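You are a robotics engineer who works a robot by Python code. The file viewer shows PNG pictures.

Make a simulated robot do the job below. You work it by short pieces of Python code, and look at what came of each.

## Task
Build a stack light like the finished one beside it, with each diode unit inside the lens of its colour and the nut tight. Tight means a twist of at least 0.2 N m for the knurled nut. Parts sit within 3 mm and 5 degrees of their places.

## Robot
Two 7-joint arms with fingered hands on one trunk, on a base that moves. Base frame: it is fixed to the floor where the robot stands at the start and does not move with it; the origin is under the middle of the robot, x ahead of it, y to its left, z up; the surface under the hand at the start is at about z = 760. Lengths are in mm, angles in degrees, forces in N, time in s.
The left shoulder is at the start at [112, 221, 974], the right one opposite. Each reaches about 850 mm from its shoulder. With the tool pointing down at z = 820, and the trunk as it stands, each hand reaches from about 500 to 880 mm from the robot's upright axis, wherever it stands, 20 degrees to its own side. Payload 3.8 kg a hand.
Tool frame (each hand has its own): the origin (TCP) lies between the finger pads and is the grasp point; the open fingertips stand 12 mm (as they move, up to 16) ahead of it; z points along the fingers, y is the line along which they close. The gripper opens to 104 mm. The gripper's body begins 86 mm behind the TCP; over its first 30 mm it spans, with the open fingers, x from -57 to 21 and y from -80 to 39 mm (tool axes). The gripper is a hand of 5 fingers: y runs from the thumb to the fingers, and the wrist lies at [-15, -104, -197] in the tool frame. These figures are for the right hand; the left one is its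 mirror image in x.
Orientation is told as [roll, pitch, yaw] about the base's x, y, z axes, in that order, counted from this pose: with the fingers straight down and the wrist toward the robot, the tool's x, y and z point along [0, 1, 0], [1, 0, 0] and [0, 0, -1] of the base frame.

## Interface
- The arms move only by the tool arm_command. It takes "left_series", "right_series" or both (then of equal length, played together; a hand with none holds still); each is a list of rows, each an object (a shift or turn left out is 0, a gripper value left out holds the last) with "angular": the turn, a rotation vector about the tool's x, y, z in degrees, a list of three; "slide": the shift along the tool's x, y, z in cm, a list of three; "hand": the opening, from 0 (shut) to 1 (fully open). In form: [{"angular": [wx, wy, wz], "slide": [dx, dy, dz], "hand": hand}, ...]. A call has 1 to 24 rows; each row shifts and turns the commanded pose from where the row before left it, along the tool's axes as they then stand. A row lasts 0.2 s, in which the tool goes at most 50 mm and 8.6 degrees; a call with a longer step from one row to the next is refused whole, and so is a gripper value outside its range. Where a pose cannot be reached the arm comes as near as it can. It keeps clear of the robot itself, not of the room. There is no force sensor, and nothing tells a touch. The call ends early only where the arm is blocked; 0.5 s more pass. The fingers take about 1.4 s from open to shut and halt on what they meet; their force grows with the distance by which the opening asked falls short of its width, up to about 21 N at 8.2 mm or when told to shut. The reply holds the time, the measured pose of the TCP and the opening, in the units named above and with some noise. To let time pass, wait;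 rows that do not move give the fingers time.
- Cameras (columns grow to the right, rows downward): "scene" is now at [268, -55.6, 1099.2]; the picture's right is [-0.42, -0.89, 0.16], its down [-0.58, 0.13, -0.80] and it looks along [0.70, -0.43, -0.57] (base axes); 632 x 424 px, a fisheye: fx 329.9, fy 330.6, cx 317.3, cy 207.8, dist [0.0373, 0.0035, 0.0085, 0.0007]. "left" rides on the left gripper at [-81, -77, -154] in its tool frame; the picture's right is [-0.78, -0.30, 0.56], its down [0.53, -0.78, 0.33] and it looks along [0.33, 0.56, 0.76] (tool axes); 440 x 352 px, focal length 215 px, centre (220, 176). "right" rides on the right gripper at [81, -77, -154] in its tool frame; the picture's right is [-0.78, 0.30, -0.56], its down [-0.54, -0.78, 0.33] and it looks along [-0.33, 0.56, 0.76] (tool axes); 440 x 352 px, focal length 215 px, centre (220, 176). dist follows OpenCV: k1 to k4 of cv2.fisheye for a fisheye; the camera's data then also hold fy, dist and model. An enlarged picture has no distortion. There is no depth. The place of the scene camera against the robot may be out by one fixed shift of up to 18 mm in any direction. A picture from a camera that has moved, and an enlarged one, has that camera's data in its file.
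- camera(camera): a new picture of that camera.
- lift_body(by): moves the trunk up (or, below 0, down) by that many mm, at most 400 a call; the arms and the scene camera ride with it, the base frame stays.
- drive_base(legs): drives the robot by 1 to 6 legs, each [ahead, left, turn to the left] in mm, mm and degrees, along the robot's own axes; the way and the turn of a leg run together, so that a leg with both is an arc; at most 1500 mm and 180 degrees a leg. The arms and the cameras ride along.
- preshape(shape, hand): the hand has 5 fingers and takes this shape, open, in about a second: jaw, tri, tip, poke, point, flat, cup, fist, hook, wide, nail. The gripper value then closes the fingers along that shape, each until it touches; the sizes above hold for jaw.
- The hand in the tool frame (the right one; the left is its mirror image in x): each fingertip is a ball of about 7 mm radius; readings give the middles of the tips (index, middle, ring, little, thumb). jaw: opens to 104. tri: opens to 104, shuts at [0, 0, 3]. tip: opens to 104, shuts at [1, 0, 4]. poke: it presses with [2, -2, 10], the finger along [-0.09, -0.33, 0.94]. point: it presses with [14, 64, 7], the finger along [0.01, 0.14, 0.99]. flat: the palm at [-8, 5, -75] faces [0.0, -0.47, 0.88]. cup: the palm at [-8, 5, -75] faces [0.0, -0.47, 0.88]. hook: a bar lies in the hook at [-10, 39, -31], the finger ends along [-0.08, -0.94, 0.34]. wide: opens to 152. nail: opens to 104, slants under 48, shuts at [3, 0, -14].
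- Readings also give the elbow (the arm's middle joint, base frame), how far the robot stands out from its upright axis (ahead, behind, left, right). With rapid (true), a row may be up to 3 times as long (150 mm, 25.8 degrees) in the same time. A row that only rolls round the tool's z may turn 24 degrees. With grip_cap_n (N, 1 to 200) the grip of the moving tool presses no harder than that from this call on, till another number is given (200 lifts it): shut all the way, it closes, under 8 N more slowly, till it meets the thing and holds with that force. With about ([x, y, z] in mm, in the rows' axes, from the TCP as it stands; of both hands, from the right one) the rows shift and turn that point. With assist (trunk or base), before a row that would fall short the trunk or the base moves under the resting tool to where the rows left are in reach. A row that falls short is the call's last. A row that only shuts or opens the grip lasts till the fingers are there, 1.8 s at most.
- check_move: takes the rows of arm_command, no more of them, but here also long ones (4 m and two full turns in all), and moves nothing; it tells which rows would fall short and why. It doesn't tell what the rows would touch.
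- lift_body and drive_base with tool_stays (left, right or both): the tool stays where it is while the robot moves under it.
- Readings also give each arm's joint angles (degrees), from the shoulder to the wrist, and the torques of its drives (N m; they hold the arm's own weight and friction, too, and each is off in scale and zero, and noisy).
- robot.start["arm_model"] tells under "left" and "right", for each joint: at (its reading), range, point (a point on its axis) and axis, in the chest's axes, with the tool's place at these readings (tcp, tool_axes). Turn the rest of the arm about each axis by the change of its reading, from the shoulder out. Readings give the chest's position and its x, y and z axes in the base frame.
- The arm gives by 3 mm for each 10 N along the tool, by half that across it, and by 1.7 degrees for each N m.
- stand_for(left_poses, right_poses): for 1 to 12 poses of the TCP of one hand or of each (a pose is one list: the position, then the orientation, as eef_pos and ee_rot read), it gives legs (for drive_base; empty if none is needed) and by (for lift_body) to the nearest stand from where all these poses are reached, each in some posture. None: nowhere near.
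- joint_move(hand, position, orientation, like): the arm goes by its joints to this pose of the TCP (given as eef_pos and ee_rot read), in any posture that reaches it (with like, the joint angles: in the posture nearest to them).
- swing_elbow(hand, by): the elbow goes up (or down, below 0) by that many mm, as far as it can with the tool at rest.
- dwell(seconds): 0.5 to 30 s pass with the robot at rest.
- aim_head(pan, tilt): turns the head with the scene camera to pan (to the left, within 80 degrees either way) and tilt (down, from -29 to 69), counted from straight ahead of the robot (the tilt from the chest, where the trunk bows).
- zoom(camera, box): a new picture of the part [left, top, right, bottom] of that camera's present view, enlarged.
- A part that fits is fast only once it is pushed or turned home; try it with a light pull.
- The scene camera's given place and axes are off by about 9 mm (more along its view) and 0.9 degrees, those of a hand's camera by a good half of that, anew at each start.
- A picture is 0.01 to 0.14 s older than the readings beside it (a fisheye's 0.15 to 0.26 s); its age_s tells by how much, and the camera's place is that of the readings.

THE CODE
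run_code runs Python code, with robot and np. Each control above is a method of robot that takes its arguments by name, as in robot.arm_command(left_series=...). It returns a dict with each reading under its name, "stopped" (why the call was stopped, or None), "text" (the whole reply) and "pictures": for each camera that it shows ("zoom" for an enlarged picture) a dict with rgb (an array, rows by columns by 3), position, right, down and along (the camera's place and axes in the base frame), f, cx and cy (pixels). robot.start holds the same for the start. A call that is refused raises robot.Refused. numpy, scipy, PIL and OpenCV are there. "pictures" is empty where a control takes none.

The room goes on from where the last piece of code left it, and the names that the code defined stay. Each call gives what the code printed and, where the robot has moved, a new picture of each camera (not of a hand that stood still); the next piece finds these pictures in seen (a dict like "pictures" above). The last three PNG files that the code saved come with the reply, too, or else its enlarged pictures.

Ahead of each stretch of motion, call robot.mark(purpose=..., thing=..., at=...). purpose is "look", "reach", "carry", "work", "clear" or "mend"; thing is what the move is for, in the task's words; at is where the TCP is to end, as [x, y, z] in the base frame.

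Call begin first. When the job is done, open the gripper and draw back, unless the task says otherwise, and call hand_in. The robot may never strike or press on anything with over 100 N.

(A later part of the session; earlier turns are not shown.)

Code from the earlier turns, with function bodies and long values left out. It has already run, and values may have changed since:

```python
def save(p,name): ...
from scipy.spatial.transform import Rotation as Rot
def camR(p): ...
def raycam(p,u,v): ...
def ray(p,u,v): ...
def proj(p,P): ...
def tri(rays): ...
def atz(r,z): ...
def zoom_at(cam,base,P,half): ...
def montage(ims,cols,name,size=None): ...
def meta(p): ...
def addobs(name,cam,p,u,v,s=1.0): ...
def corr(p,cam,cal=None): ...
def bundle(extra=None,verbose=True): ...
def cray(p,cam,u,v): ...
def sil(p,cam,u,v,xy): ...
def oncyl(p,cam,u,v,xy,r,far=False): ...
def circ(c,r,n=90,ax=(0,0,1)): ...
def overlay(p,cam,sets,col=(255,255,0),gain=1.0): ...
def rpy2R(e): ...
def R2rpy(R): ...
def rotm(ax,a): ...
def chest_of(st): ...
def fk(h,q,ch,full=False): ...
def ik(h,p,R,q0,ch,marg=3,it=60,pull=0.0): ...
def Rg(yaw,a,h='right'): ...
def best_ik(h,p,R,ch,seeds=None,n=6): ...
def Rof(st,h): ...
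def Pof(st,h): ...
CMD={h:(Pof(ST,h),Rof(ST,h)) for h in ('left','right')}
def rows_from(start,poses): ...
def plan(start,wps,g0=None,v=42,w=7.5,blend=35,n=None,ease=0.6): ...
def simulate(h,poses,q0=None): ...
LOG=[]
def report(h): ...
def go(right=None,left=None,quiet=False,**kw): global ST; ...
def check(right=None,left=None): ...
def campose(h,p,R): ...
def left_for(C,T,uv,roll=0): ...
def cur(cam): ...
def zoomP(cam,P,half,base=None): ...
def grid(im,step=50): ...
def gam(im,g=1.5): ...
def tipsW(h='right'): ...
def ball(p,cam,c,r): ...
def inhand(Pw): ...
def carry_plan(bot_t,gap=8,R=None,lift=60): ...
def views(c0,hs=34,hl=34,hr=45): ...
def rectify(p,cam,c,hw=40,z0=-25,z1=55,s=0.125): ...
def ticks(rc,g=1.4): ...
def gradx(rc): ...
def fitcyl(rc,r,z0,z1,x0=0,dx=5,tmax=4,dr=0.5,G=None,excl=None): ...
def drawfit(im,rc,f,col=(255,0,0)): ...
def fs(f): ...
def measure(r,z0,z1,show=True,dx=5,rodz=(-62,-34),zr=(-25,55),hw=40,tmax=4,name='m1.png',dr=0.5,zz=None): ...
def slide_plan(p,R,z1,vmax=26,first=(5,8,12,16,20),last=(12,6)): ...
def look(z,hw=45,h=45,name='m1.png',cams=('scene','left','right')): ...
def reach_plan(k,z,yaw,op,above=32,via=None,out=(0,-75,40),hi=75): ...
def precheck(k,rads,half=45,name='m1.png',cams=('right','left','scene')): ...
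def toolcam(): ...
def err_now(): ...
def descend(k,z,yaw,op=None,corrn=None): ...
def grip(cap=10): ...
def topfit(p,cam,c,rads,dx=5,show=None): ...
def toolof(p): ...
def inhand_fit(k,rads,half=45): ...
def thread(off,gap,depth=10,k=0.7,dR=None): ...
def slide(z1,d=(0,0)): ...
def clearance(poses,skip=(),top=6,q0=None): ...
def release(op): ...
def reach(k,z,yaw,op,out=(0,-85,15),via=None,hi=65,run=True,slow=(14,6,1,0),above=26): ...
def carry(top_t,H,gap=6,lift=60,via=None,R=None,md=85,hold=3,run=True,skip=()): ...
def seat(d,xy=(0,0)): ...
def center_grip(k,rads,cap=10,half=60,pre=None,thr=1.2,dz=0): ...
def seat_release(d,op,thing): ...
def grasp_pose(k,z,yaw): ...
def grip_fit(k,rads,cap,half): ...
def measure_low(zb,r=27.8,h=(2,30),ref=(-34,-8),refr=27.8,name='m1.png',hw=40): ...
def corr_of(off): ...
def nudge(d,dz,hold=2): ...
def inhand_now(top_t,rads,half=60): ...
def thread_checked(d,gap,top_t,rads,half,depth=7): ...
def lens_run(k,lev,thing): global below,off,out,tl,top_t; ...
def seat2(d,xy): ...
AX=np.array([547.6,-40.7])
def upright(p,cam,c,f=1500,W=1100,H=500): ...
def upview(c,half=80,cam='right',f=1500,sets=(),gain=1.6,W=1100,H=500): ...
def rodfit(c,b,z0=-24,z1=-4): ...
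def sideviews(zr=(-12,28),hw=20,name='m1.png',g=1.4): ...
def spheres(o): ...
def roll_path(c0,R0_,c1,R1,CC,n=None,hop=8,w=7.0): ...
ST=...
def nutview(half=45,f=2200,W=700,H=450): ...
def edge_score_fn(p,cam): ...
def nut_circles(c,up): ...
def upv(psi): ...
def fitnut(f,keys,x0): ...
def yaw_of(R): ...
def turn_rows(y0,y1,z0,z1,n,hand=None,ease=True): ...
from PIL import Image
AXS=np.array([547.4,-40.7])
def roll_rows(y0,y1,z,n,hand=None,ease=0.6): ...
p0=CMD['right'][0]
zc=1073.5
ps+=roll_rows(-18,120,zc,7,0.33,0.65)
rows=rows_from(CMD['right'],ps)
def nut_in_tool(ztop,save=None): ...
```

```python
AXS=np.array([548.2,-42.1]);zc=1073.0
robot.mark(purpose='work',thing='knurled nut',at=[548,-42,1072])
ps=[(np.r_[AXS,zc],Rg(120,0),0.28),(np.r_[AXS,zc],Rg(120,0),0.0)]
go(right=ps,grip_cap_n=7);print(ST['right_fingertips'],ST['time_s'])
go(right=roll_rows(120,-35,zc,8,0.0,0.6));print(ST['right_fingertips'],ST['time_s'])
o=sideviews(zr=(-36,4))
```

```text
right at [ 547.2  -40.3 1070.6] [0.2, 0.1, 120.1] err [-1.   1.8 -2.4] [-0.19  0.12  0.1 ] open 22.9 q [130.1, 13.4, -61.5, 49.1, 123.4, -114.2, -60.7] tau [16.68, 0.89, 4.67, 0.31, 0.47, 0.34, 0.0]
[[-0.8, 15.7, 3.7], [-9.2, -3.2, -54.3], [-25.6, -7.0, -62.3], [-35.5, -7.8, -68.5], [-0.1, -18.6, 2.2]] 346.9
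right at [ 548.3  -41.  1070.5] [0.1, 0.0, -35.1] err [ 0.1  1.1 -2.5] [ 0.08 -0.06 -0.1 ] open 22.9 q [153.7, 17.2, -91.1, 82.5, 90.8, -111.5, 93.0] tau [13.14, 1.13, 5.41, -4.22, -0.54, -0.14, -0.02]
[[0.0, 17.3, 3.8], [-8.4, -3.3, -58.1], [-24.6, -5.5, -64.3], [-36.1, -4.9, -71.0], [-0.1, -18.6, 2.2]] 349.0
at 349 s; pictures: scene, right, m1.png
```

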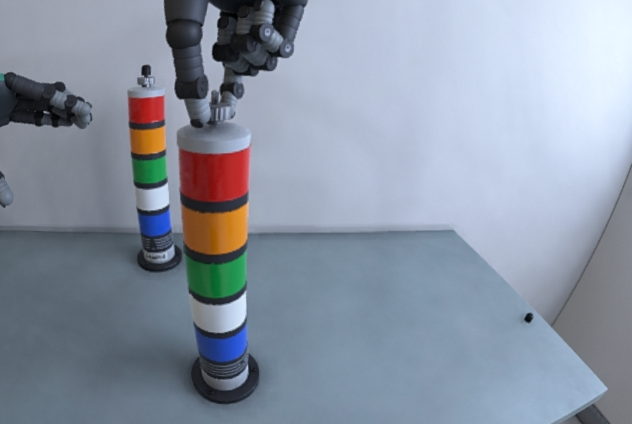

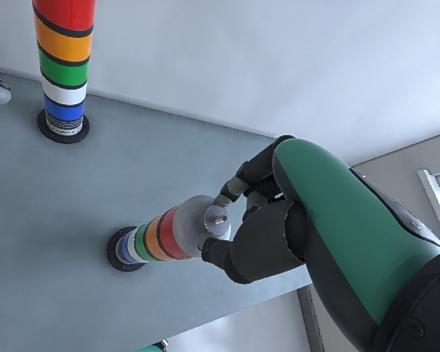

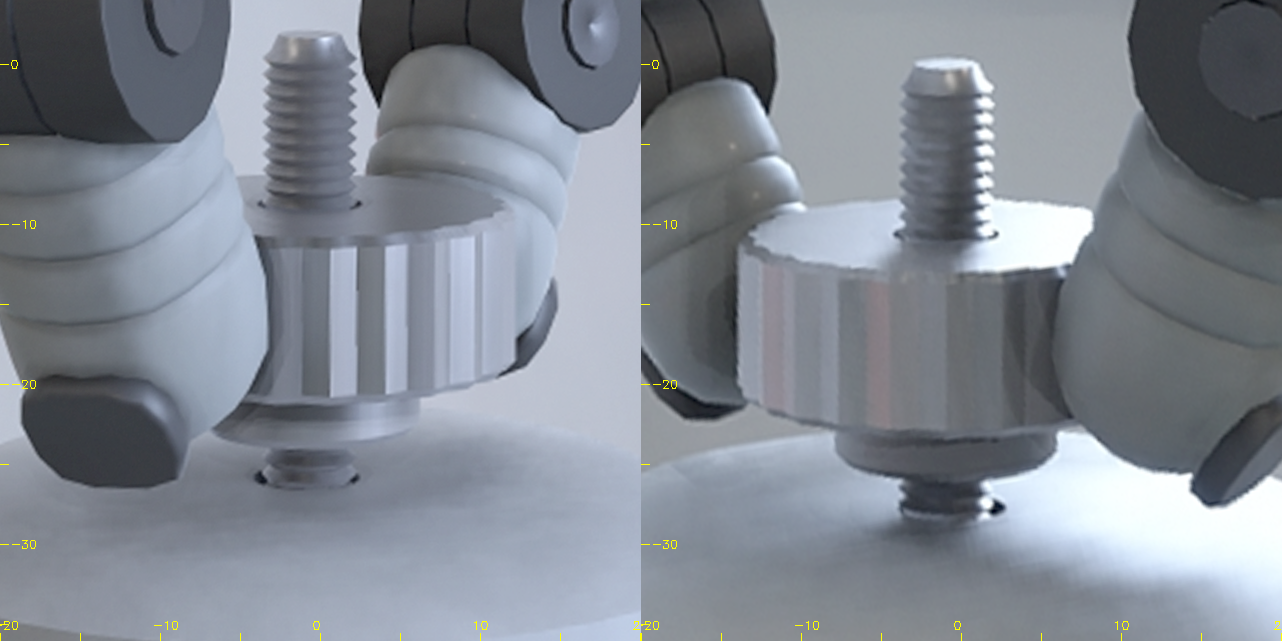

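```python
def stroke(z,y0=125,y1=-38,cap=8,op=0.33):
    p,R=CMD['right'];y=yaw_of(R)
    ps=[(p,R,op)]
    if abs(z-p[2])>0.01 or np.linalg.norm(p[:2]-AXS)>0.01:
        y+=8;ps.append((np.r_[AXS,z],Rg(y,0),op));wt=np.array([0.9,1,1,1,1,1,0.7])
    else: wt=np.array([0.6,1,1,1,1,1,1,0.6])
    ps+=[(np.r_[AXS,z],Rg(y+(y0-y)*t,0),op) for t in np.cumsum(wt)/wt.sum()]
    ps+=[(np.r_[AXS,z],Rg(y0,0),0.0)]
    ps+=roll_rows(y0,y1,z,8,0.0,0.6)
    r=go(right=ps,grip_cap_n=cap);print('  t',ST['time_s'],ST['right_fingertips'][0],ST['right_fingertips'][4]);return r
robot.mark(purpose='work',thing='knurled nut',at=[548,-42,1071])
for i in range(3):
    r=stroke(1073.0)
    if r['stopped'] or ST['right_opening']<15: break
o=sideviews(zr=(-36,4))
```

```text
right at [ 546.9  -40.8 1071.8] [-0.1, -0.2, -38.1] err [-1.3  1.3 -1.2] [-0.2 -0.1 -0.1] open 20.5 q [158.4, 15.6, -96.8, 81.1, 95.5, -109.7, 94.9] tau [12.32, 1.57, 4.78, -4.03, -0.44, -0.13, -0.01]
  t 355.3 [-0.2, 17.0, 4.2] [0.1, -17.7, 3.0]
right at [ 547.2  -40.4 1072.2] [0.1, -0.2, -38.1] err [-1.   1.7 -0.8] [-0.04 -0.22 -0.1 ] open 18.9 q [158.6, 15.7, -97.5, 81.3, 95.9, -109.1, 95.1] tau [12.98, 1.44, 4.65, -4.11, -0.26, -0.65, -0.04]
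  t 361.2 [0.4, 16.9, 4.6] [0.9, -18.0, 3.0]
right at [ 546.9  -40.3 1072.3] [0.2, 0.0, -38.6] err [-1.3  1.8 -0.7] [ 0.16 -0.12 -0.6 ] open 21.6 q [158.8, 15.5, -98.0, 81.0, 96.5, -108.9, 95.3] tau [12.96, 1.76, 4.59, -4.29, -0.4, -0.79, -0.11]
  t 367.3 [-0.4, 16.3, 2.6] [0.9, -18.0, 3.0]
at 367 s; pictures: scene, right, m1.png
```

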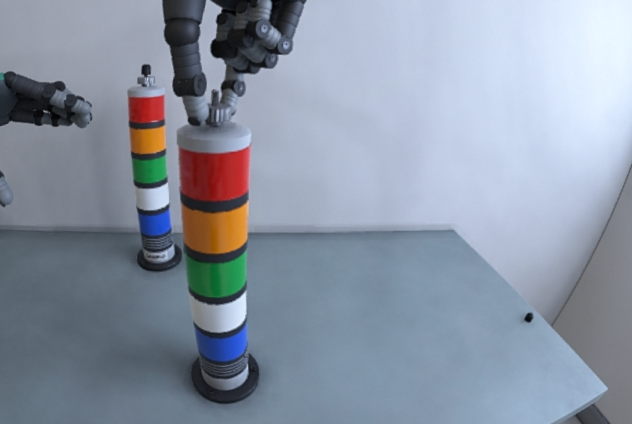

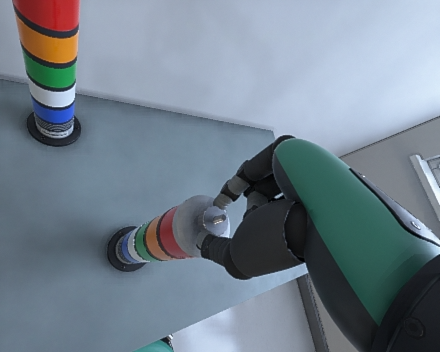

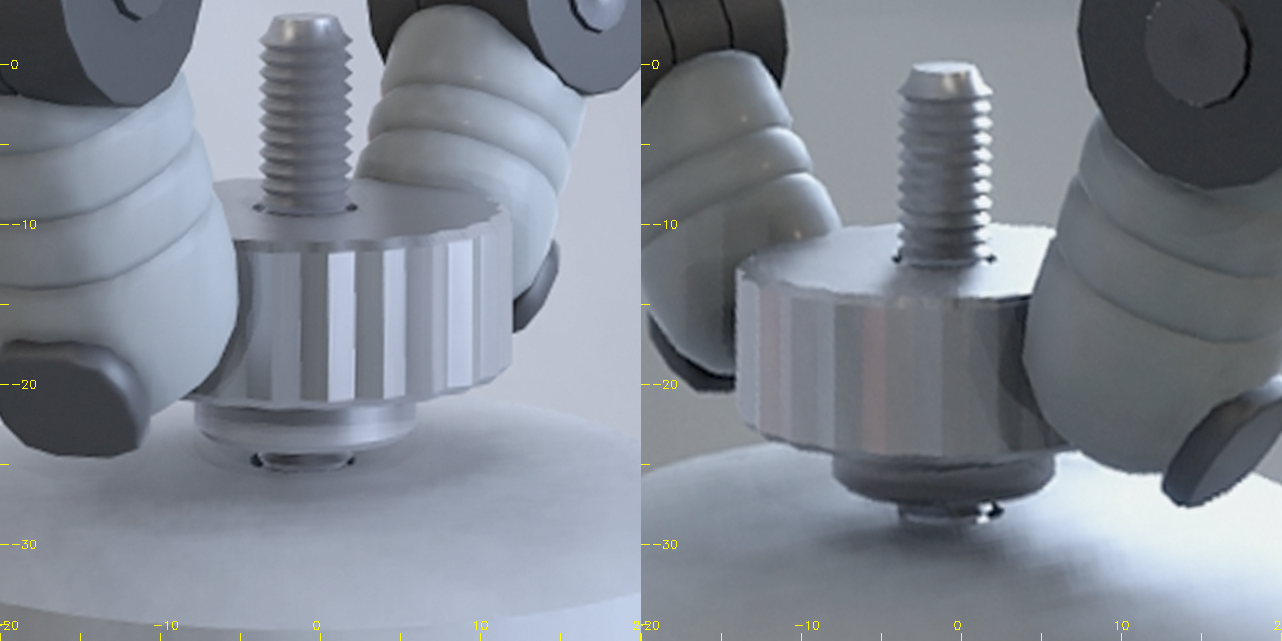

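```python
robot.mark(purpose='work',thing='knurled nut',at=[548,-42,1070])
for i in range(3):
    r=stroke(1071.0)
    if r['stopped'] or ST['right_opening']<15: break
o=sideviews(zr=(-36,4))
```

```text
right at [ 547.5  -40.5 1068.7] [0.2, -0.2, -38.2] err [-0.7  1.6 -2.3] [ 0.03 -0.28 -0.2 ] open 19.2 q [157.6, 16.0, -96.8, 81.7, 95.4, -109.3, 95.4] tau [13.11, 2.03, 4.53, -4.67, -0.53, -0.33, 0.0]
  t 373.4 [-0.5, 17.3, 3.6] [-0.2, -17.7, 3.0]
right at [ 548.   -41.3 1069.6] [0.0, -0.4, -38.2] err [-0.2  0.8 -1.4] [-0.25 -0.31 -0.2 ] open 21.3 q [157.3, 15.9, -96.4, 81.8, 94.7, -109.7, 95.5] tau [12.72, 1.18, 4.52, -3.84, -0.21, -0.57, -0.11]
  t 379.3 [-0.3, 17.8, 3.4] [1.1, -18.8, 3.0]
right at [ 547.8  -41.2 1069.8] [-0.1, 0.0, -38.2] err [-0.4  0.9 -1.2] [-0.08  0.06 -0.2 ] open 20.3 q [158.0, 15.8, -97.0, 81.4, 95.7, -109.4, 94.9] tau [12.26, 2.16, 4.35, -4.52, -0.46, -0.72, -0.15]
  t 385.0 [-0.3, 17.8, 3.4] [0.5, -17.5, 2.7]
at 385 s; pictures: scene, m1.png
```

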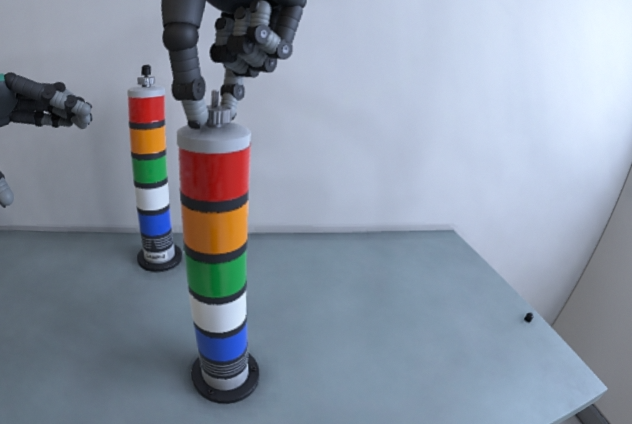

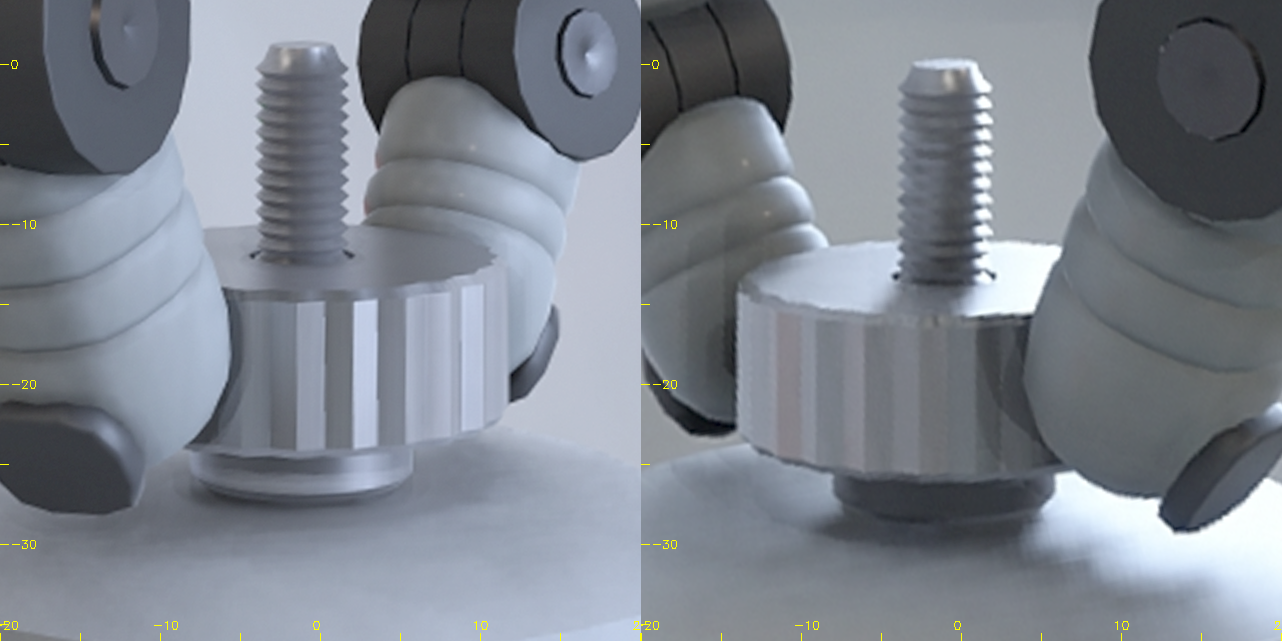

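```python
AM=robot.start['arm_model']['right']
def axes_tool(q):
    P=np.array(AM['point'],float);A=np.array(AM['axis'],float);tcp=np.array(AM['tcp'],float);T=np.array(AM['tool_axes'],float).T
    for j in range(7):
        Rj=Rot.from_rotvec(A[j]/np.linalg.norm(A[j])*np.radians(q[j]-AM['at'][j])).as_matrix();o=P[j].copy()
        P[j+1:]=(P[j+1:]-o)@Rj.T+o;A[j+1:]=A[j+1:]@Rj.T;tcp=Rj@(tcp-o)+o;T=Rj@T
    return (P-tcp)@T,A@T
def Jt(q):
    P,A=axes_tool(q)
    return np.c_[np.cross(A,-P/1000),A]   # tau = Jt @ [F,M] (exerted by the tool)
np.set_printoptions(precision=3,suppress=True)
for q in (ST['right_joint angles'],[130.1, 13.4, -61.5, 49.1, 123.4, -114.2, -60.7]):
    P,A=axes_tool(q);print(P[4:],A[4:]);print(Jt(q))
for l in LOG[-12:]: print(l['time_s'],l['right_ee_rot'],l['right_opening'],l['right_joint torques'])
```

```text
[[-224.726  -45.485 -148.829]
 [ -15.047 -104.404 -197.225]
 [ -15.074  -71.314 -153.329]] [[ 0.94  -0.264 -0.217]
 [ 0.085  0.796 -0.6  ]
 [ 0.     0.602  0.799]]
[[-0.063 -0.079 -0.433 -0.788  0.616  0.001]
 [-0.216  0.326 -0.13   0.448  0.571  0.688]
 [ 0.091 -0.266 -0.237  0.192  0.69  -0.698]
 [-0.038 -0.194  0.188 -0.338 -0.621 -0.707]
 [-0.029 -0.189  0.102  0.94  -0.264 -0.217]
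 [ 0.22  -0.026 -0.003  0.085  0.796 -0.6  ]
 [ 0.035  0.012 -0.009  0.     0.602  0.799]]
[[ 162.397 -128.856  -64.302]
 [ -15.094 -104.379 -197.244]
 [ -15.074  -71.314 -153.329]] [[-0.795  0.11  -0.596]
 [-0.489 -0.696  0.525]
 [ 0.     0.602  0.799]]
[[ 0.088  0.05  -0.432  0.501 -0.865  0.001]
 [ 0.074 -0.468 -0.057 -0.278 -0.16   0.947]
 [ 0.048  0.076 -0.267 -0.681 -0.663 -0.312]
 [ 0.088  0.198  0.011  0.568 -0.209 -0.796]
 [ 0.084  0.148 -0.085 -0.795  0.11  -0.596]
 [-0.192  0.104 -0.041 -0.489 -0.696  0.525]
 [ 0.035  0.012 -0.009  0.     0.602  0.799]]
339.1 [-0.2, 0.1, 4.9] 18.3 [12.84, -0.09, 5.31, -2.27, -0.53, 0.36, 0.03]
341.1 [0.0, 0.1, -40.1] 19.4 [12.56, 2.19, 5.14, -3.23, -0.46, 0.15, -0.03]
342.7 [0.0, 0.1, -40.0] 32.2 [12.6, 2.28, 4.53, -3.58, -0.58, -0.04, 0.03]
345.3 [-0.1, -0.2, 120.2] 32.5 [15.94, 0.63, 4.08, 1.02, 0.52, 0.46, 0.11]
346.9 [0.2, 0.1, 120.1] 22.9 [16.68, 0.89, 4.67, 0.31, 0.47, 0.34, 0.0]
349.0 [0.1, 0.0, -35.1] 22.9 [13.14, 1.13, 5.41, -4.22, -0.54, -0.14, -0.02]
355.3 [-0.1, -0.2, -38.1] 20.5 [12.32, 1.57, 4.78, -4.03, -0.44, -0.13, -0.01]
361.2 [0.1, -0.2, -38.1] 18.9 [12.98, 1.44, 4.65, -4.11, -0.26, -0.65, -0.04]
367.3 [0.2, 0.0, -38.6] 21.6 [12.96, 1.76, 4.59, -4.29, -0.4, -0.79, -0.11]
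373.4 [0.2, -0.2, -38.2] 19.2 [13.11, 2.03, 4.53, -4.67, -0.53, -0.33, 0.0]
379.3 [0.0, -0.4, -38.2] 21.3 [12.72, 1.18, 4.52, -3.84, -0.21, -0.57, -0.11]
385.0 [-0.1, 0.0, -38.2] 20.3 [12.26, 2.16, 4.35, -4.52, -0.46, -0.72, -0.15]
at 385 s; pictures: none, as the robot has not moved
```

```python
def twist(s=None):
    s=s or ST;q=s['right_joint angles'];t=np.array(s['right_joint torques']);J=Jt(q)[4:]
    P,A=axes_tool(q);r=-P[5]/np.linalg.norm(P[5]);w=np.linalg.solve(A[4:].T,r)
    return float(w@t[4:]/r[2])
print([round(twist(l),2) for l in LOG[-12:]])
robot.mark(purpose='work',thing='knurled nut',at=[548,-42,1069])
r=stroke(1071.0,cap=200)
print('twist',twist())
o=sideviews(zr=(-36,4))
```

```text
[-0.02, -0.11, -0.01, 0.08, -0.04, -0.05, -0.03, 0.04, -0.03, 0.0, -0.05, -0.09]
right at [ 548.   -41.3 1069.4] [0.2, 0.0, -38.0] err [-0.2  0.8 -1.6] [ 0.158 -0.123 -0.   ] open 20.3 q [158.6, 15.9, -97.3, 81.6, 96.0, -109.1, 95.1] tau [12.37, 0.93, 4.88, -4.17, -0.08, -0.25, -0.01]
  t 390.7 [0.5, 16.0, 3.9] [1.5, -17.6, 2.5]
twist 0.023612543416914215
at 391 s; pictures: scene, m1.png
```

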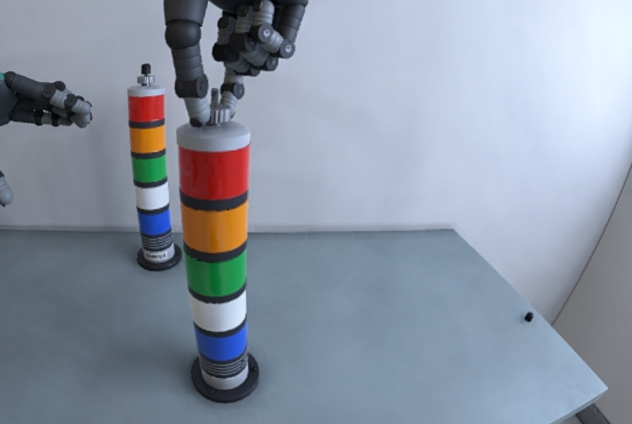

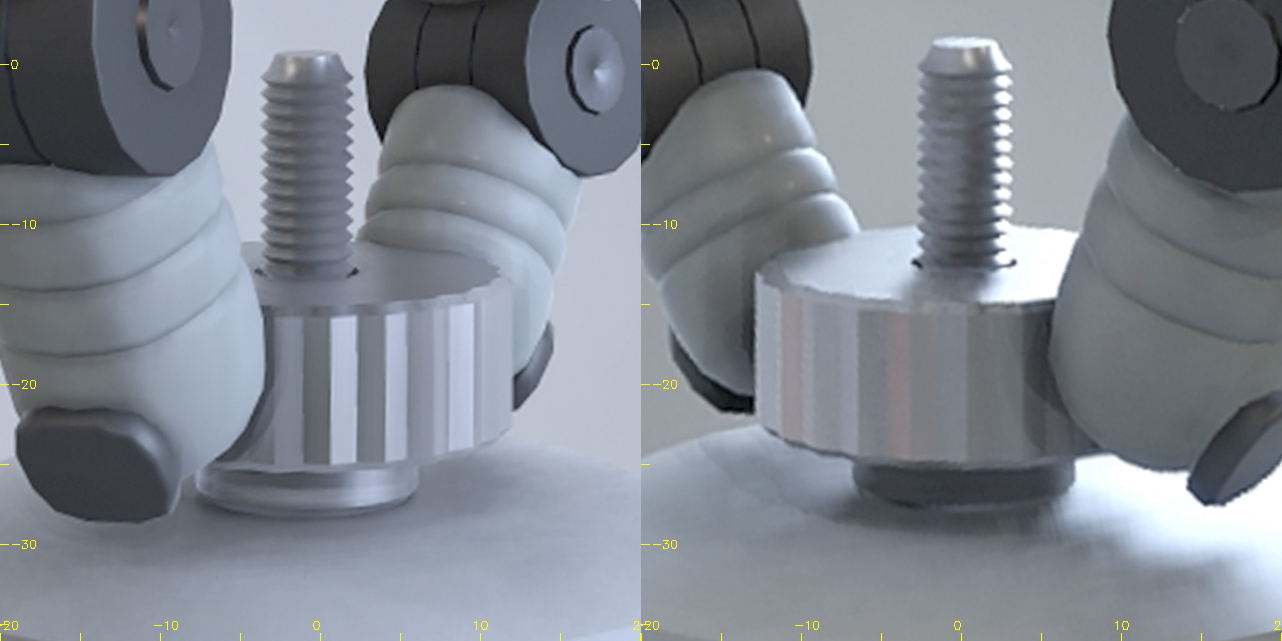

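```python
robot.mark(purpose='work',thing='knurled nut',at=[548,-42,1069])
z=1071.0;p,R=CMD['right'];op=0.33
ps=[(p,R,op)]+roll_rows(-38,125,z,8,op,0.6)+[(p,Rg(125,0),0.0)]+roll_rows(125,70,z,4,0.0,0.7)
go(right=ps,grip_cap_n=200);print('twist',round(twist(),3),ST['right_fingertips'][0],ST['right_fingertips'][4])
o=sideviews(zr=(-36,4),hw=26)
```

```text
right at [ 547.2  -40.6 1069.2] [0.1, 0.3, 69.6] err [-1.   1.5 -1.8] [-0.247  0.197 -0.4  ] open 18.6 q [138.5, 32.8, -75.9, 79.8, 118.5, -85.0, -12.2] tau [14.81, -0.27, 6.39, -1.87, 0.19, 1.03, 0.06]
twist -0.006 [0.9, 16.3, 3.7] [-1.1, -18.1, 3.1]
at 396 s; pictures: scene, right, m1.png
```

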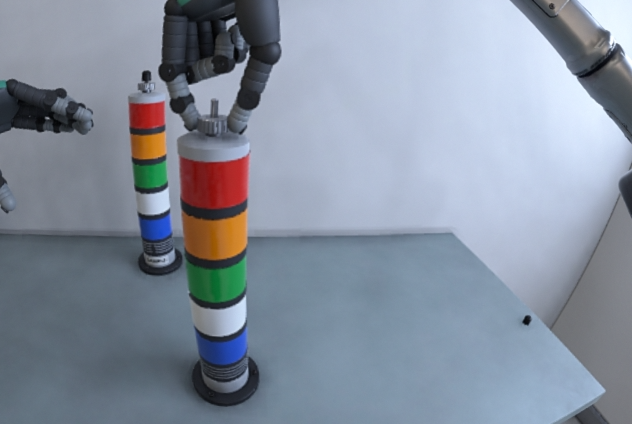

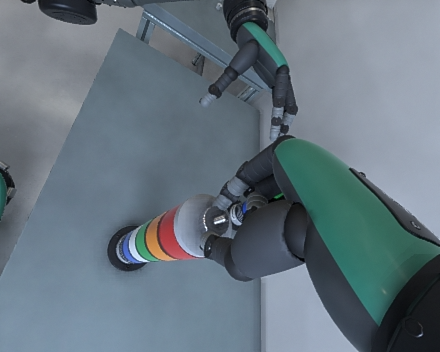

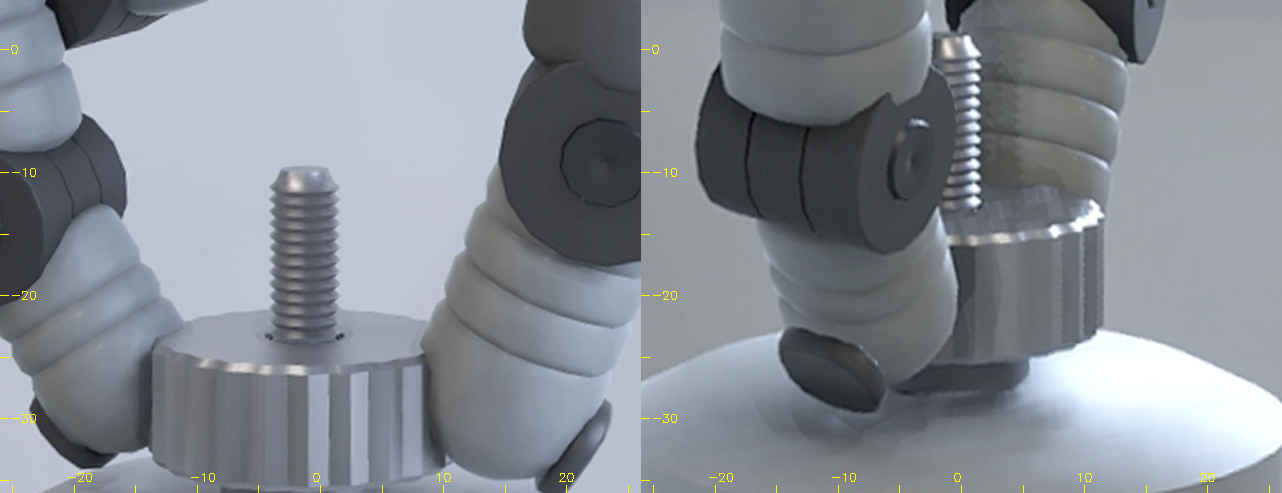

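```python
for l in LOG[-4:]: print(l['time_s'],l['chest position'],l['chest axes'],l['left_eef_pos'],l['head pan, tilt'],l['trunk travel left (down, up)'])
r=robot.camera(camera='scene');print(r.keys());pc=r['pictures']['scene'];print({k:v for k,v in pc.items() if k!='rgb'})
print({k:v for k,v in seen['scene'].items() if k!='rgb'})
o=sideviews(zr=(-36,4),hw=26)
```

```text
379.3 [76.7, -0.1, 985.7] [[0.9304, -0.0002, -0.3666], [0.0002, 1.0, -0.0002], [0.3666, 0.0001, 0.9304]] [613.0, 130.3, 1022.2] [-17.9, 6.0] [-76.0, 381.0]
385.0 [77.8, 1.1, 983.8] [[0.9297, -0.0003, -0.3684], [0.0001, 1.0, -0.0004], [0.3684, 0.0003, 0.9297]] [612.9, 130.6, 1022.4] [-17.9, 6.0] [-76.0, 381.0]
390.7 [78.2, -0.3, 983.7] [[0.929, -0.0002, -0.3701], [0.0002, 1.0, 0.0001], [0.3701, -0.0002, 0.929]] [612.9, 130.1, 1022.5] [-17.9, 6.0] [-76.0, 381.0]
395.8 [78.5, 0.1, 981.6] [[0.9281, 0.0, -0.3724], [-0.0001, 1.0, -0.0002], [0.3724, 0.0002, 0.9281]] [614.1, 132.4, 1022.2] [-17.9, 6.0] [-76.0, 381.0]
dict_keys(['stopped', 'text', 'taken', 'pictures'])
{'position': array([ 287.6,  -37.5, 1108.4]), 'right': array([-0.285, -0.952,  0.115]), 'down': array([-0.462,  0.032, -0.886]), 'along': array([ 0.84 , -0.306, -0.449]), 'f': 329.9, 'cx': 317.3, 'cy': 207.8, 'fy': 330.6, 'dist': array([0.037, 0.004, 0.009, 0.001]), 'model': 'fisheye', 'age_s': 0.218}
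{'position': array([ 287.6,  -37.5, 1108.4]), 'right': array([-0.285, -0.952,  0.115]), 'down': array([-0.462,  0.032, -0.886]), 'along': array([ 0.84 , -0.306, -0.449]), 'f': 329.9, 'cx': 317.3, 'cy': 207.8, 'fy': 330.6, 'dist': array([0.037, 0.004, 0.009, 0.001]), 'model': 'fisheye', 'age_s': 0.218}
at 396 s; pictures: m1.png
```

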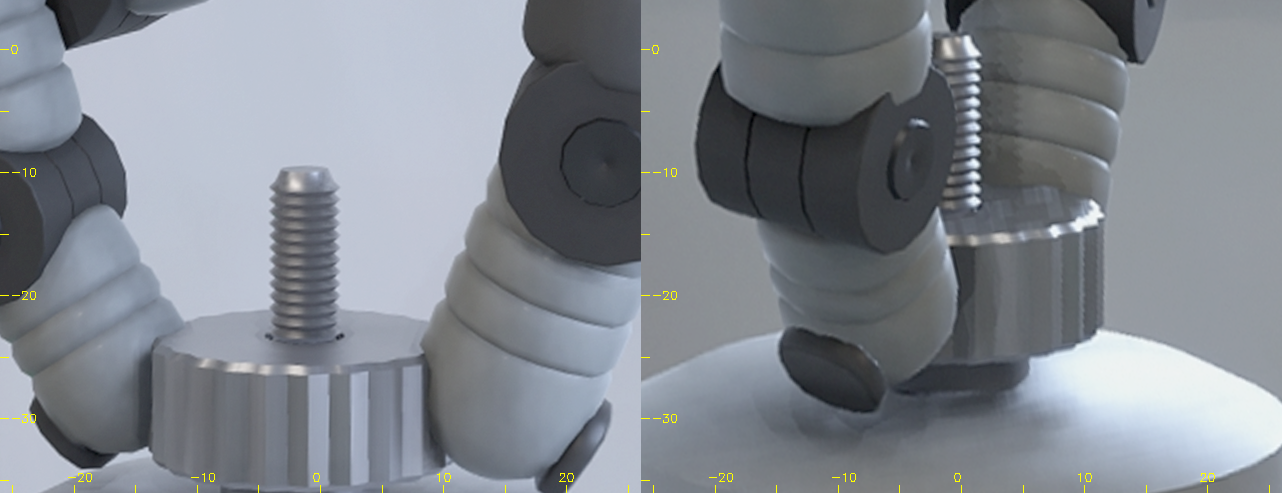

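```python
go(right=roll_rows(70,20,1071.0,4,0.0,0.7));print('twist',round(twist(),3),ST['right_fingertips'][0],ST['right_fingertips'][4],ST['chest position'])
o=sideviews(zr=(-36,4),hw=26)
```

```text
right at [ 547.1  -40.4 1069.1] [0.1, -0.1, 19.8] err [-1.1  1.7 -1.9] [ 0.128 -0.06  -0.2  ] open 18.6 q [149.8, 33.8, -86.4, 93.5, 98.6, -84.7, 44.0] tau [13.52, -0.46, 6.16, -3.96, -0.26, 0.02, 0.07]
twist 0.095 [-0.3, 17.4, 4.3] [-2.0, -17.3, 2.8] [78.0, 0.5, 984.5]
at 397 s; pictures: scene, right, m1.png
```

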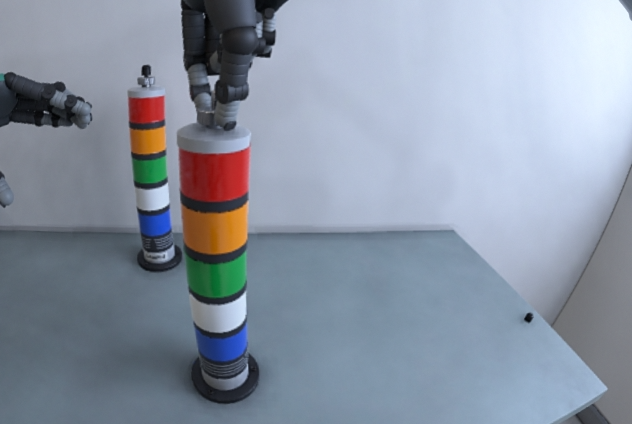

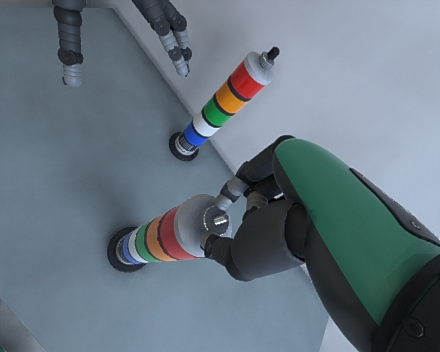

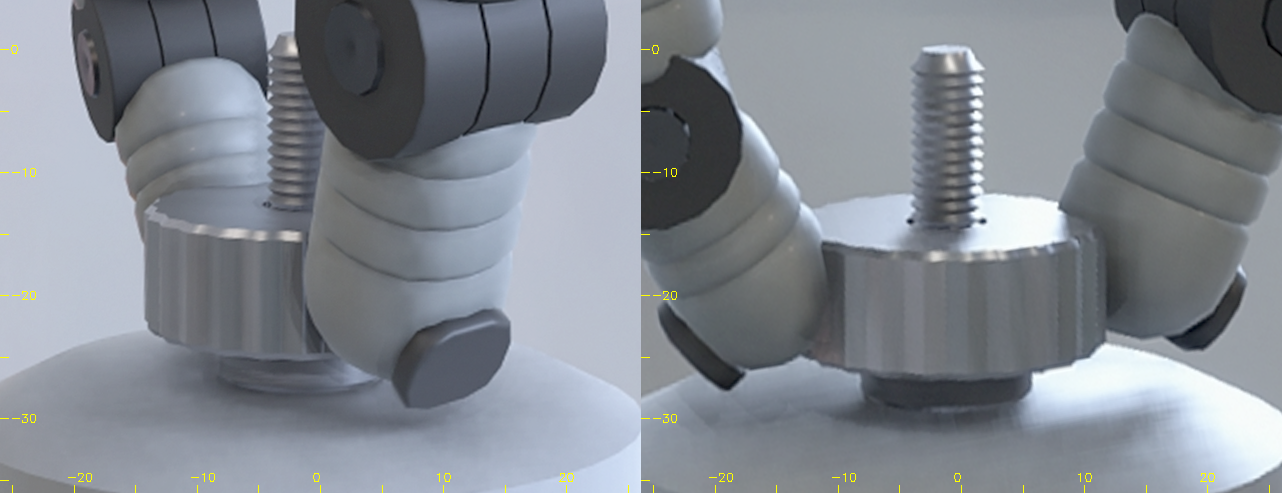

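```python
def nutzoom():
    return robot.zoom(camera='right',box=[192,200,242,240])['pictures']['zoom']['rgb']
NZ=[nutzoom()]
go(right=roll_rows(20,-10,1071.0,3,0.0,0.8));print('twist',round(twist(),3),ST['right_fingertips'][0],ST['right_fingertips'][4],ST['chest position'])
NZ.append(nutzoom())
o=sideviews(zr=(-36,4),hw=26)
montage([gam(x,1.4) for x in NZ],2,'m2.png')
```

```text
right at [ 547.4  -40.6 1069. ] [0.0, -0.1, -10.1] err [-0.8  1.5 -2. ] [-0.017 -0.098 -0.1  ] open 18.5 q [154.4, 25.8, -90.8, 90.8, 93.0, -97.2, 72.9] tau [13.14, 0.78, 5.82, -3.96, -0.46, -0.1, 0.03]
twist 0.044 [-0.3, 17.4, 4.3] [-0.9, -17.3, 3.2] [77.9, 0.1, 984.5]
at 398 s; pictures: scene, right, m1.png, m2.png
```

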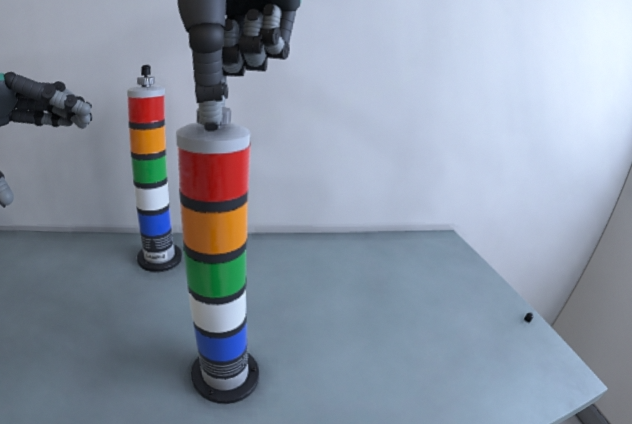

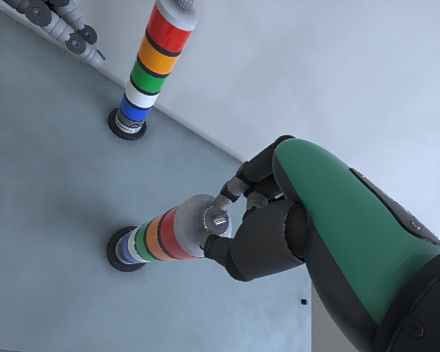

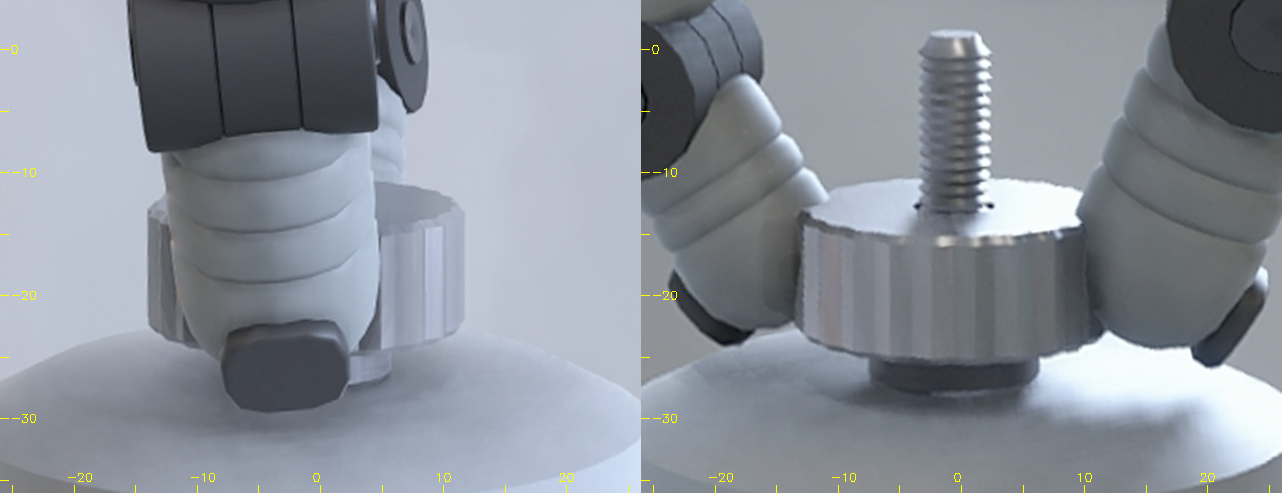

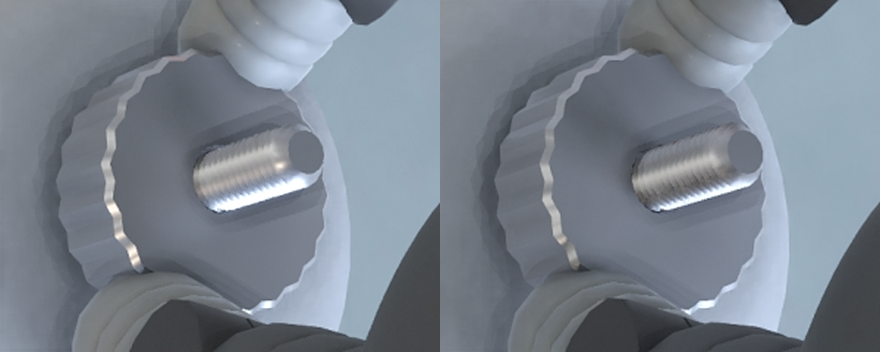

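```python
go(right=roll_rows(-10,-32.5,1071.0,2,0.0,1));print('twist',round(twist(),3),ST['right_fingertips'][0],ST['right_fingertips'][4],ST['chest position'])
NZ.append(nutzoom())
o=sideviews(zr=(-36,4),hw=26)
montage([gam(x,1.4) for x in NZ],3,'m2.png')
```

```text
right at [ 547.4  -40.7 1069. ] [-0.1, 0.0, -32.3] err [-0.8  1.4 -2. ] [-0.084  0.054  0.2  ] open 18.9 q [156.1, 18.3, -93.9, 84.1, 93.3, -108.0, 91.0] tau [13.55, 1.9, 4.83, -3.77, -0.16, -0.44, 0.03]
twist 0.099 [-0.3, 17.4, 4.3] [-0.9, -17.3, 3.2] [78.4, 0.4, 984.4]
at 399 s; pictures: scene, right, m1.png, m2.png
```

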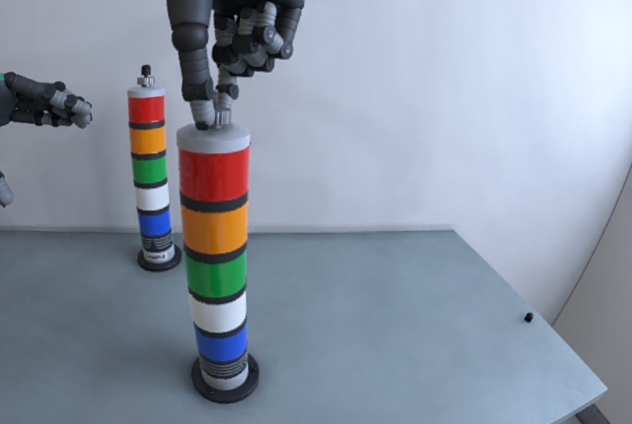

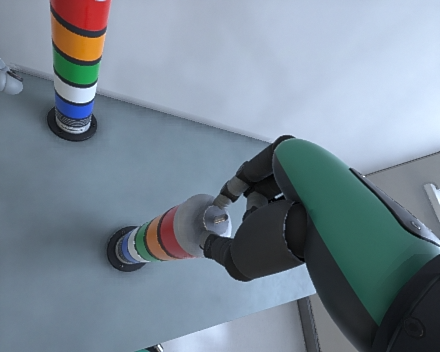

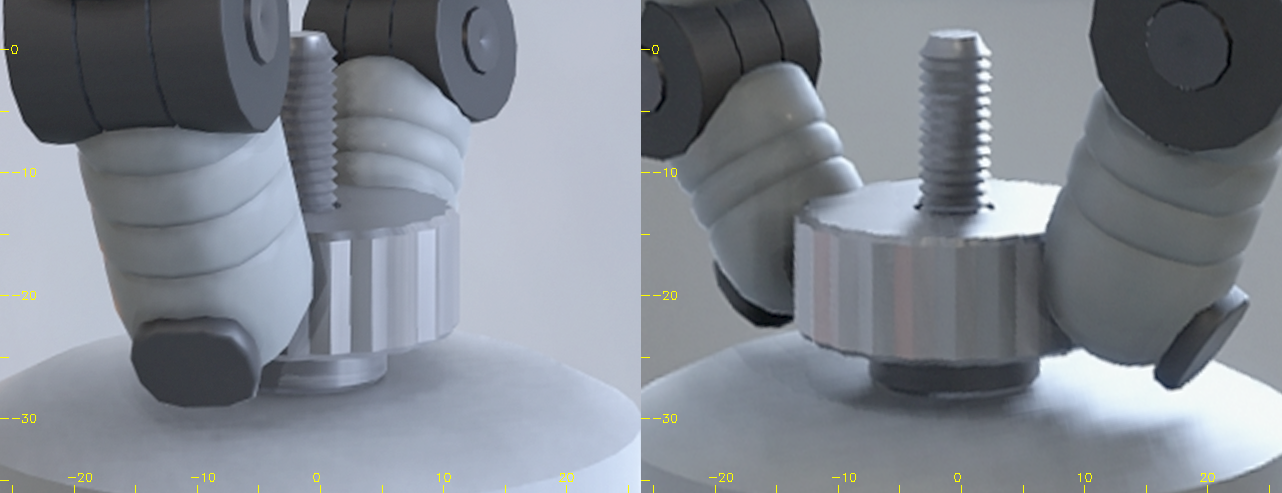

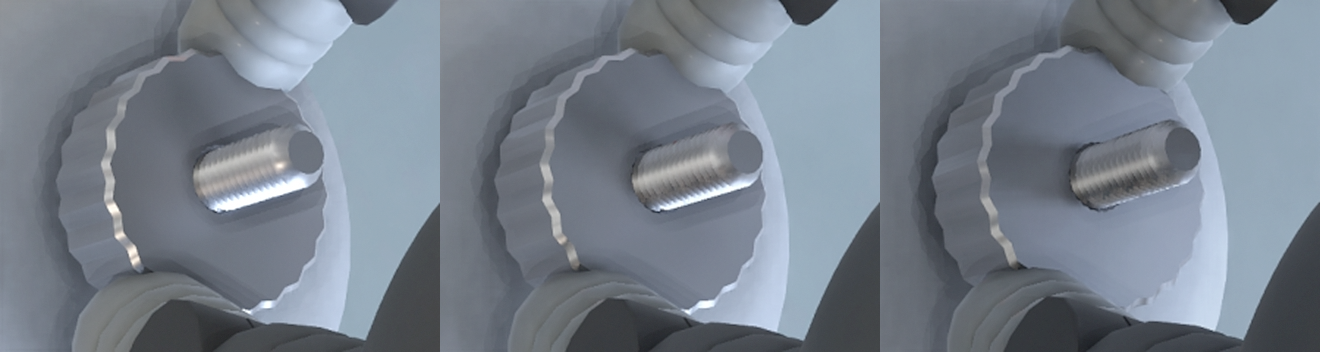

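```python
robot.mark(purpose='work',thing='knurled nut',at=[548,-42,1069])
z=1071.0;p,R=CMD['right'];op=0.33
ps=[(p,R,op)]+roll_rows(-32.5,122.5,z,8,op,0.6)+[(p,Rg(122.5,0),0.0)]+roll_rows(122.5,55,z,4,0.0,0.75)
go(right=ps,grip_cap_n=200);print('twist',round(twist(),3),ST['right_fingertips'][0],ST['right_fingertips'][4])
NZ=[nutzoom()]
go(right=roll_rows(55,17.5,z,3,0.0,0.8));print('twist',round(twist(),3),ST['right_fingertips'][0],ST['right_fingertips'][4])
NZ.append(nutzoom())
o=sideviews(zr=(-36,4),hw=26)
montage([gam(x,1.4) for x in NZ],2,'m2.png')
```

```text
right at [ 546.5  -39.6 1069.1] [-0.1, 0.1, 54.8] err [-1.7  2.5 -1.9] [-0.139 -0.024 -0.2  ] open 19.0 q [138.2, 34.7, -75.0, 86.3, 109.4, -83.3, 5.2] tau [14.15, 0.16, 5.96, -2.45, -0.32, 0.29, 0.1]
twist 0.142 [3.7, 14.8, 4.0] [-6.4, -18.5, 1.9]
right at [ 547.3  -41.7 1069.5] [0.0, -0.3, 17.7] err [-0.9  0.4 -1.5] [ 0.091 -0.286  0.2  ] open 18.0 q [148.8, 33.3, -85.1, 93.6, 96.8, -86.3, 46.3] tau [13.41, -0.67, 5.69, -3.02, -0.21, -0.24, 0.15]
twist 0.226 [3.7, 16.0, 3.0] [-1.6, -17.9, 2.6]
at 405 s; pictures: scene, right, m1.png, m2.png
```

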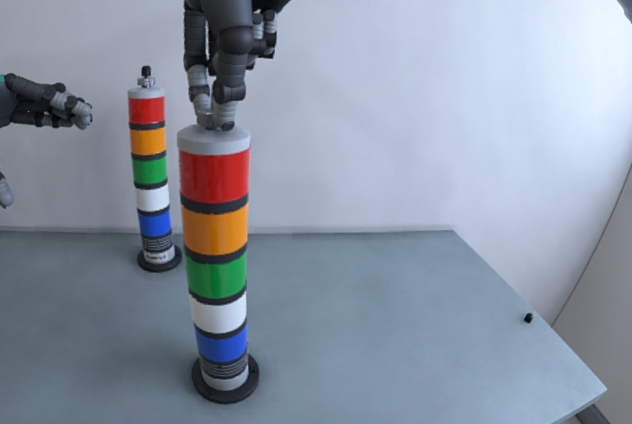

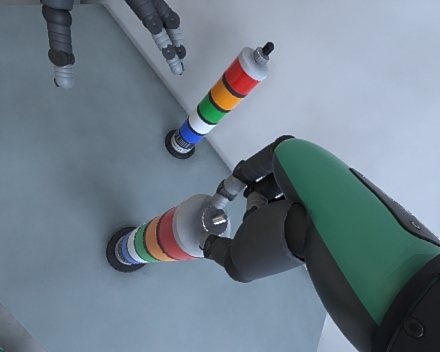

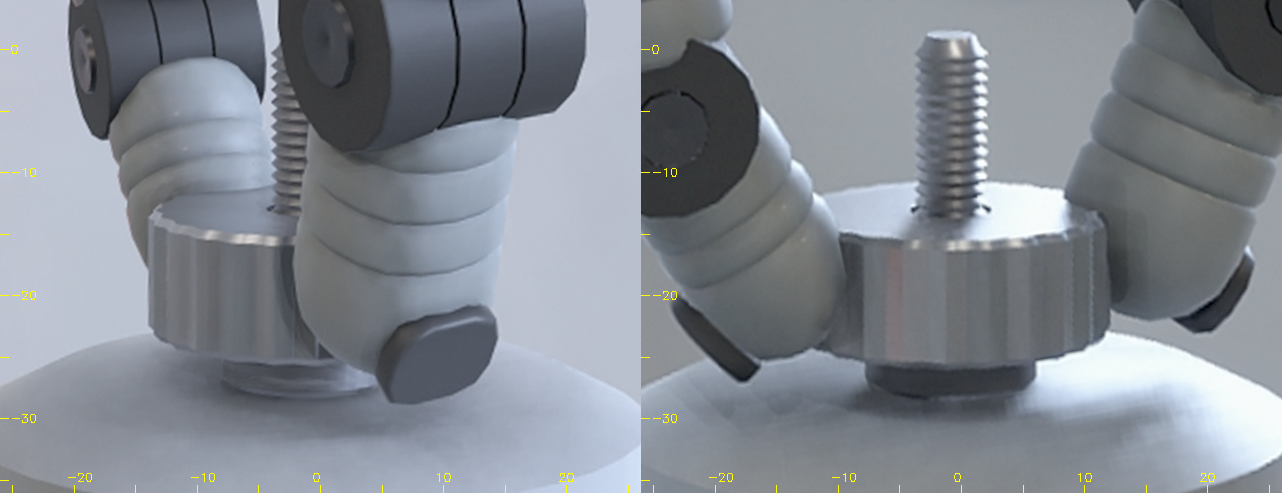

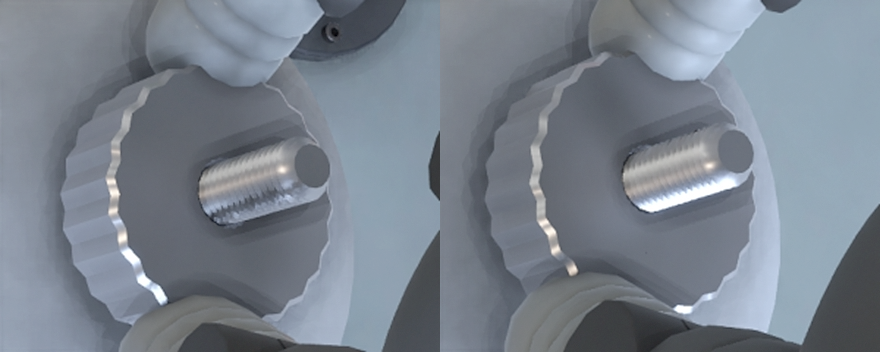

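```python
from scipy.ndimage import map_coordinates
def knurl(cam='right',ztop=1067.1,show=True):
    p=zoomP(cam,np.r_[AX,ztop],24)
    c=topfit(p,cam,np.r_[AX,ztop],[(3.3,0),(12.6,-0.4)],dx=5);q=corr(p,cam)
    th=np.radians(np.arange(0,360,0.5));rr=np.arange(10.5,14.6,0.05)
    P=np.stack([c[0]+rr[:,None]*np.cos(th),c[1]+rr[:,None]*np.sin(th),np.full((len(rr),len(th)),ztop-0.2)],-1).reshape(-1,3)
    uv=proj(q,P);g=np.asarray(p['rgb']).astype(float)
    pol=np.stack([map_coordinates(g[...,k],[uv[:,1],uv[:,0]],order=1).reshape(len(rr),len(th)) for k in range(3)],-1)
    return dict(p=p,c=c,pol=pol,yaw=ST['right_ee_rot'][2])
KN=[knurl()]
def showkn(ks,name='m1.png'):
    im=np.concatenate([np.concatenate([k['pol'][::-1],np.zeros((4,720,3))]) for k in ks]);im=np.clip(im*1.4,0,255).astype(np.uint8)
    im=Image.fromarray(im).resize((1440,im.shape[0]*2),Image.BICUBIC)
    from PIL import ImageDraw
    d=ImageDraw.Draw(im)
    for a in range(0,360,15): d.line([a*4,0,a*4,im.size[1]],fill=(255,255,0),width=1);d.text((a*4+2,0),str(a),fill=(255,0,0))
    im.save(name)
showkn(KN);print(KN[0]['c'])
```

```text
[ 546.86  -40.6  1067.1 ]
at 405 s; pictures: m1.png
```

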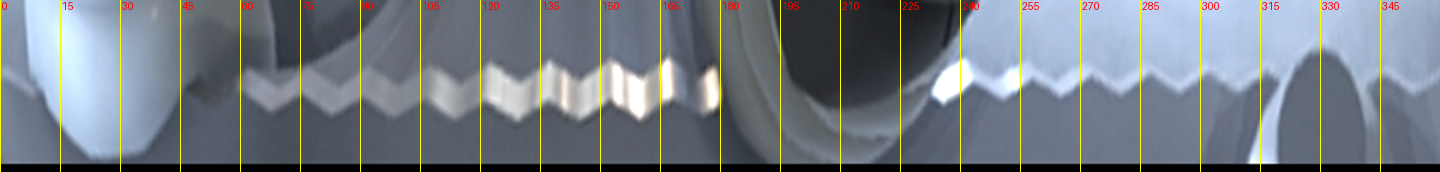

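```python
for y0,y1 in ((17.5,-2.5),(-2.5,-22.5)):
    go(right=roll_rows(y0,y1,1071.0,2,0.0,1));print('twist',round(twist(),3),ST['right_fingertips'][0],ST['right_fingertips'][4])
    KN.append(knurl())
    if twist()>0.35: break
showkn(KN)
```

```text
right at [ 553.3  -35.2 1067.4] [-0.1, -0.2, -2.5] err [ 5.1  6.9 -3.6] [-0.109 -0.195 -0.   ] open 13.4 q [152.4, 27.6, -88.7, 91.5, 92.5, -94.2, 66.2] tau [13.78, 2.89, 5.55, -2.43, 0.71, -3.19, -0.58]
twist -0.029 [1.5, 10.5, 3.2] [9.8, 5.6, -5.8]
right at [ 555.4  -39.9 1067.5] [0.3, -0.2, -22.6] err [ 7.2  2.2 -3.5] [ 0.2   -0.3   -0.099] open 10.7 q [155.4, 21.3, -93.0, 86.6, 92.4, -102.6, 83.1] tau [14.06, 1.51, 6.05, -0.89, 1.85, -3.95, -0.64]
twist 0.118 [1.4, 8.8, 3.1] [9.8, 5.6, -5.8]
at 407 s; pictures: scene, right, m1.png
```

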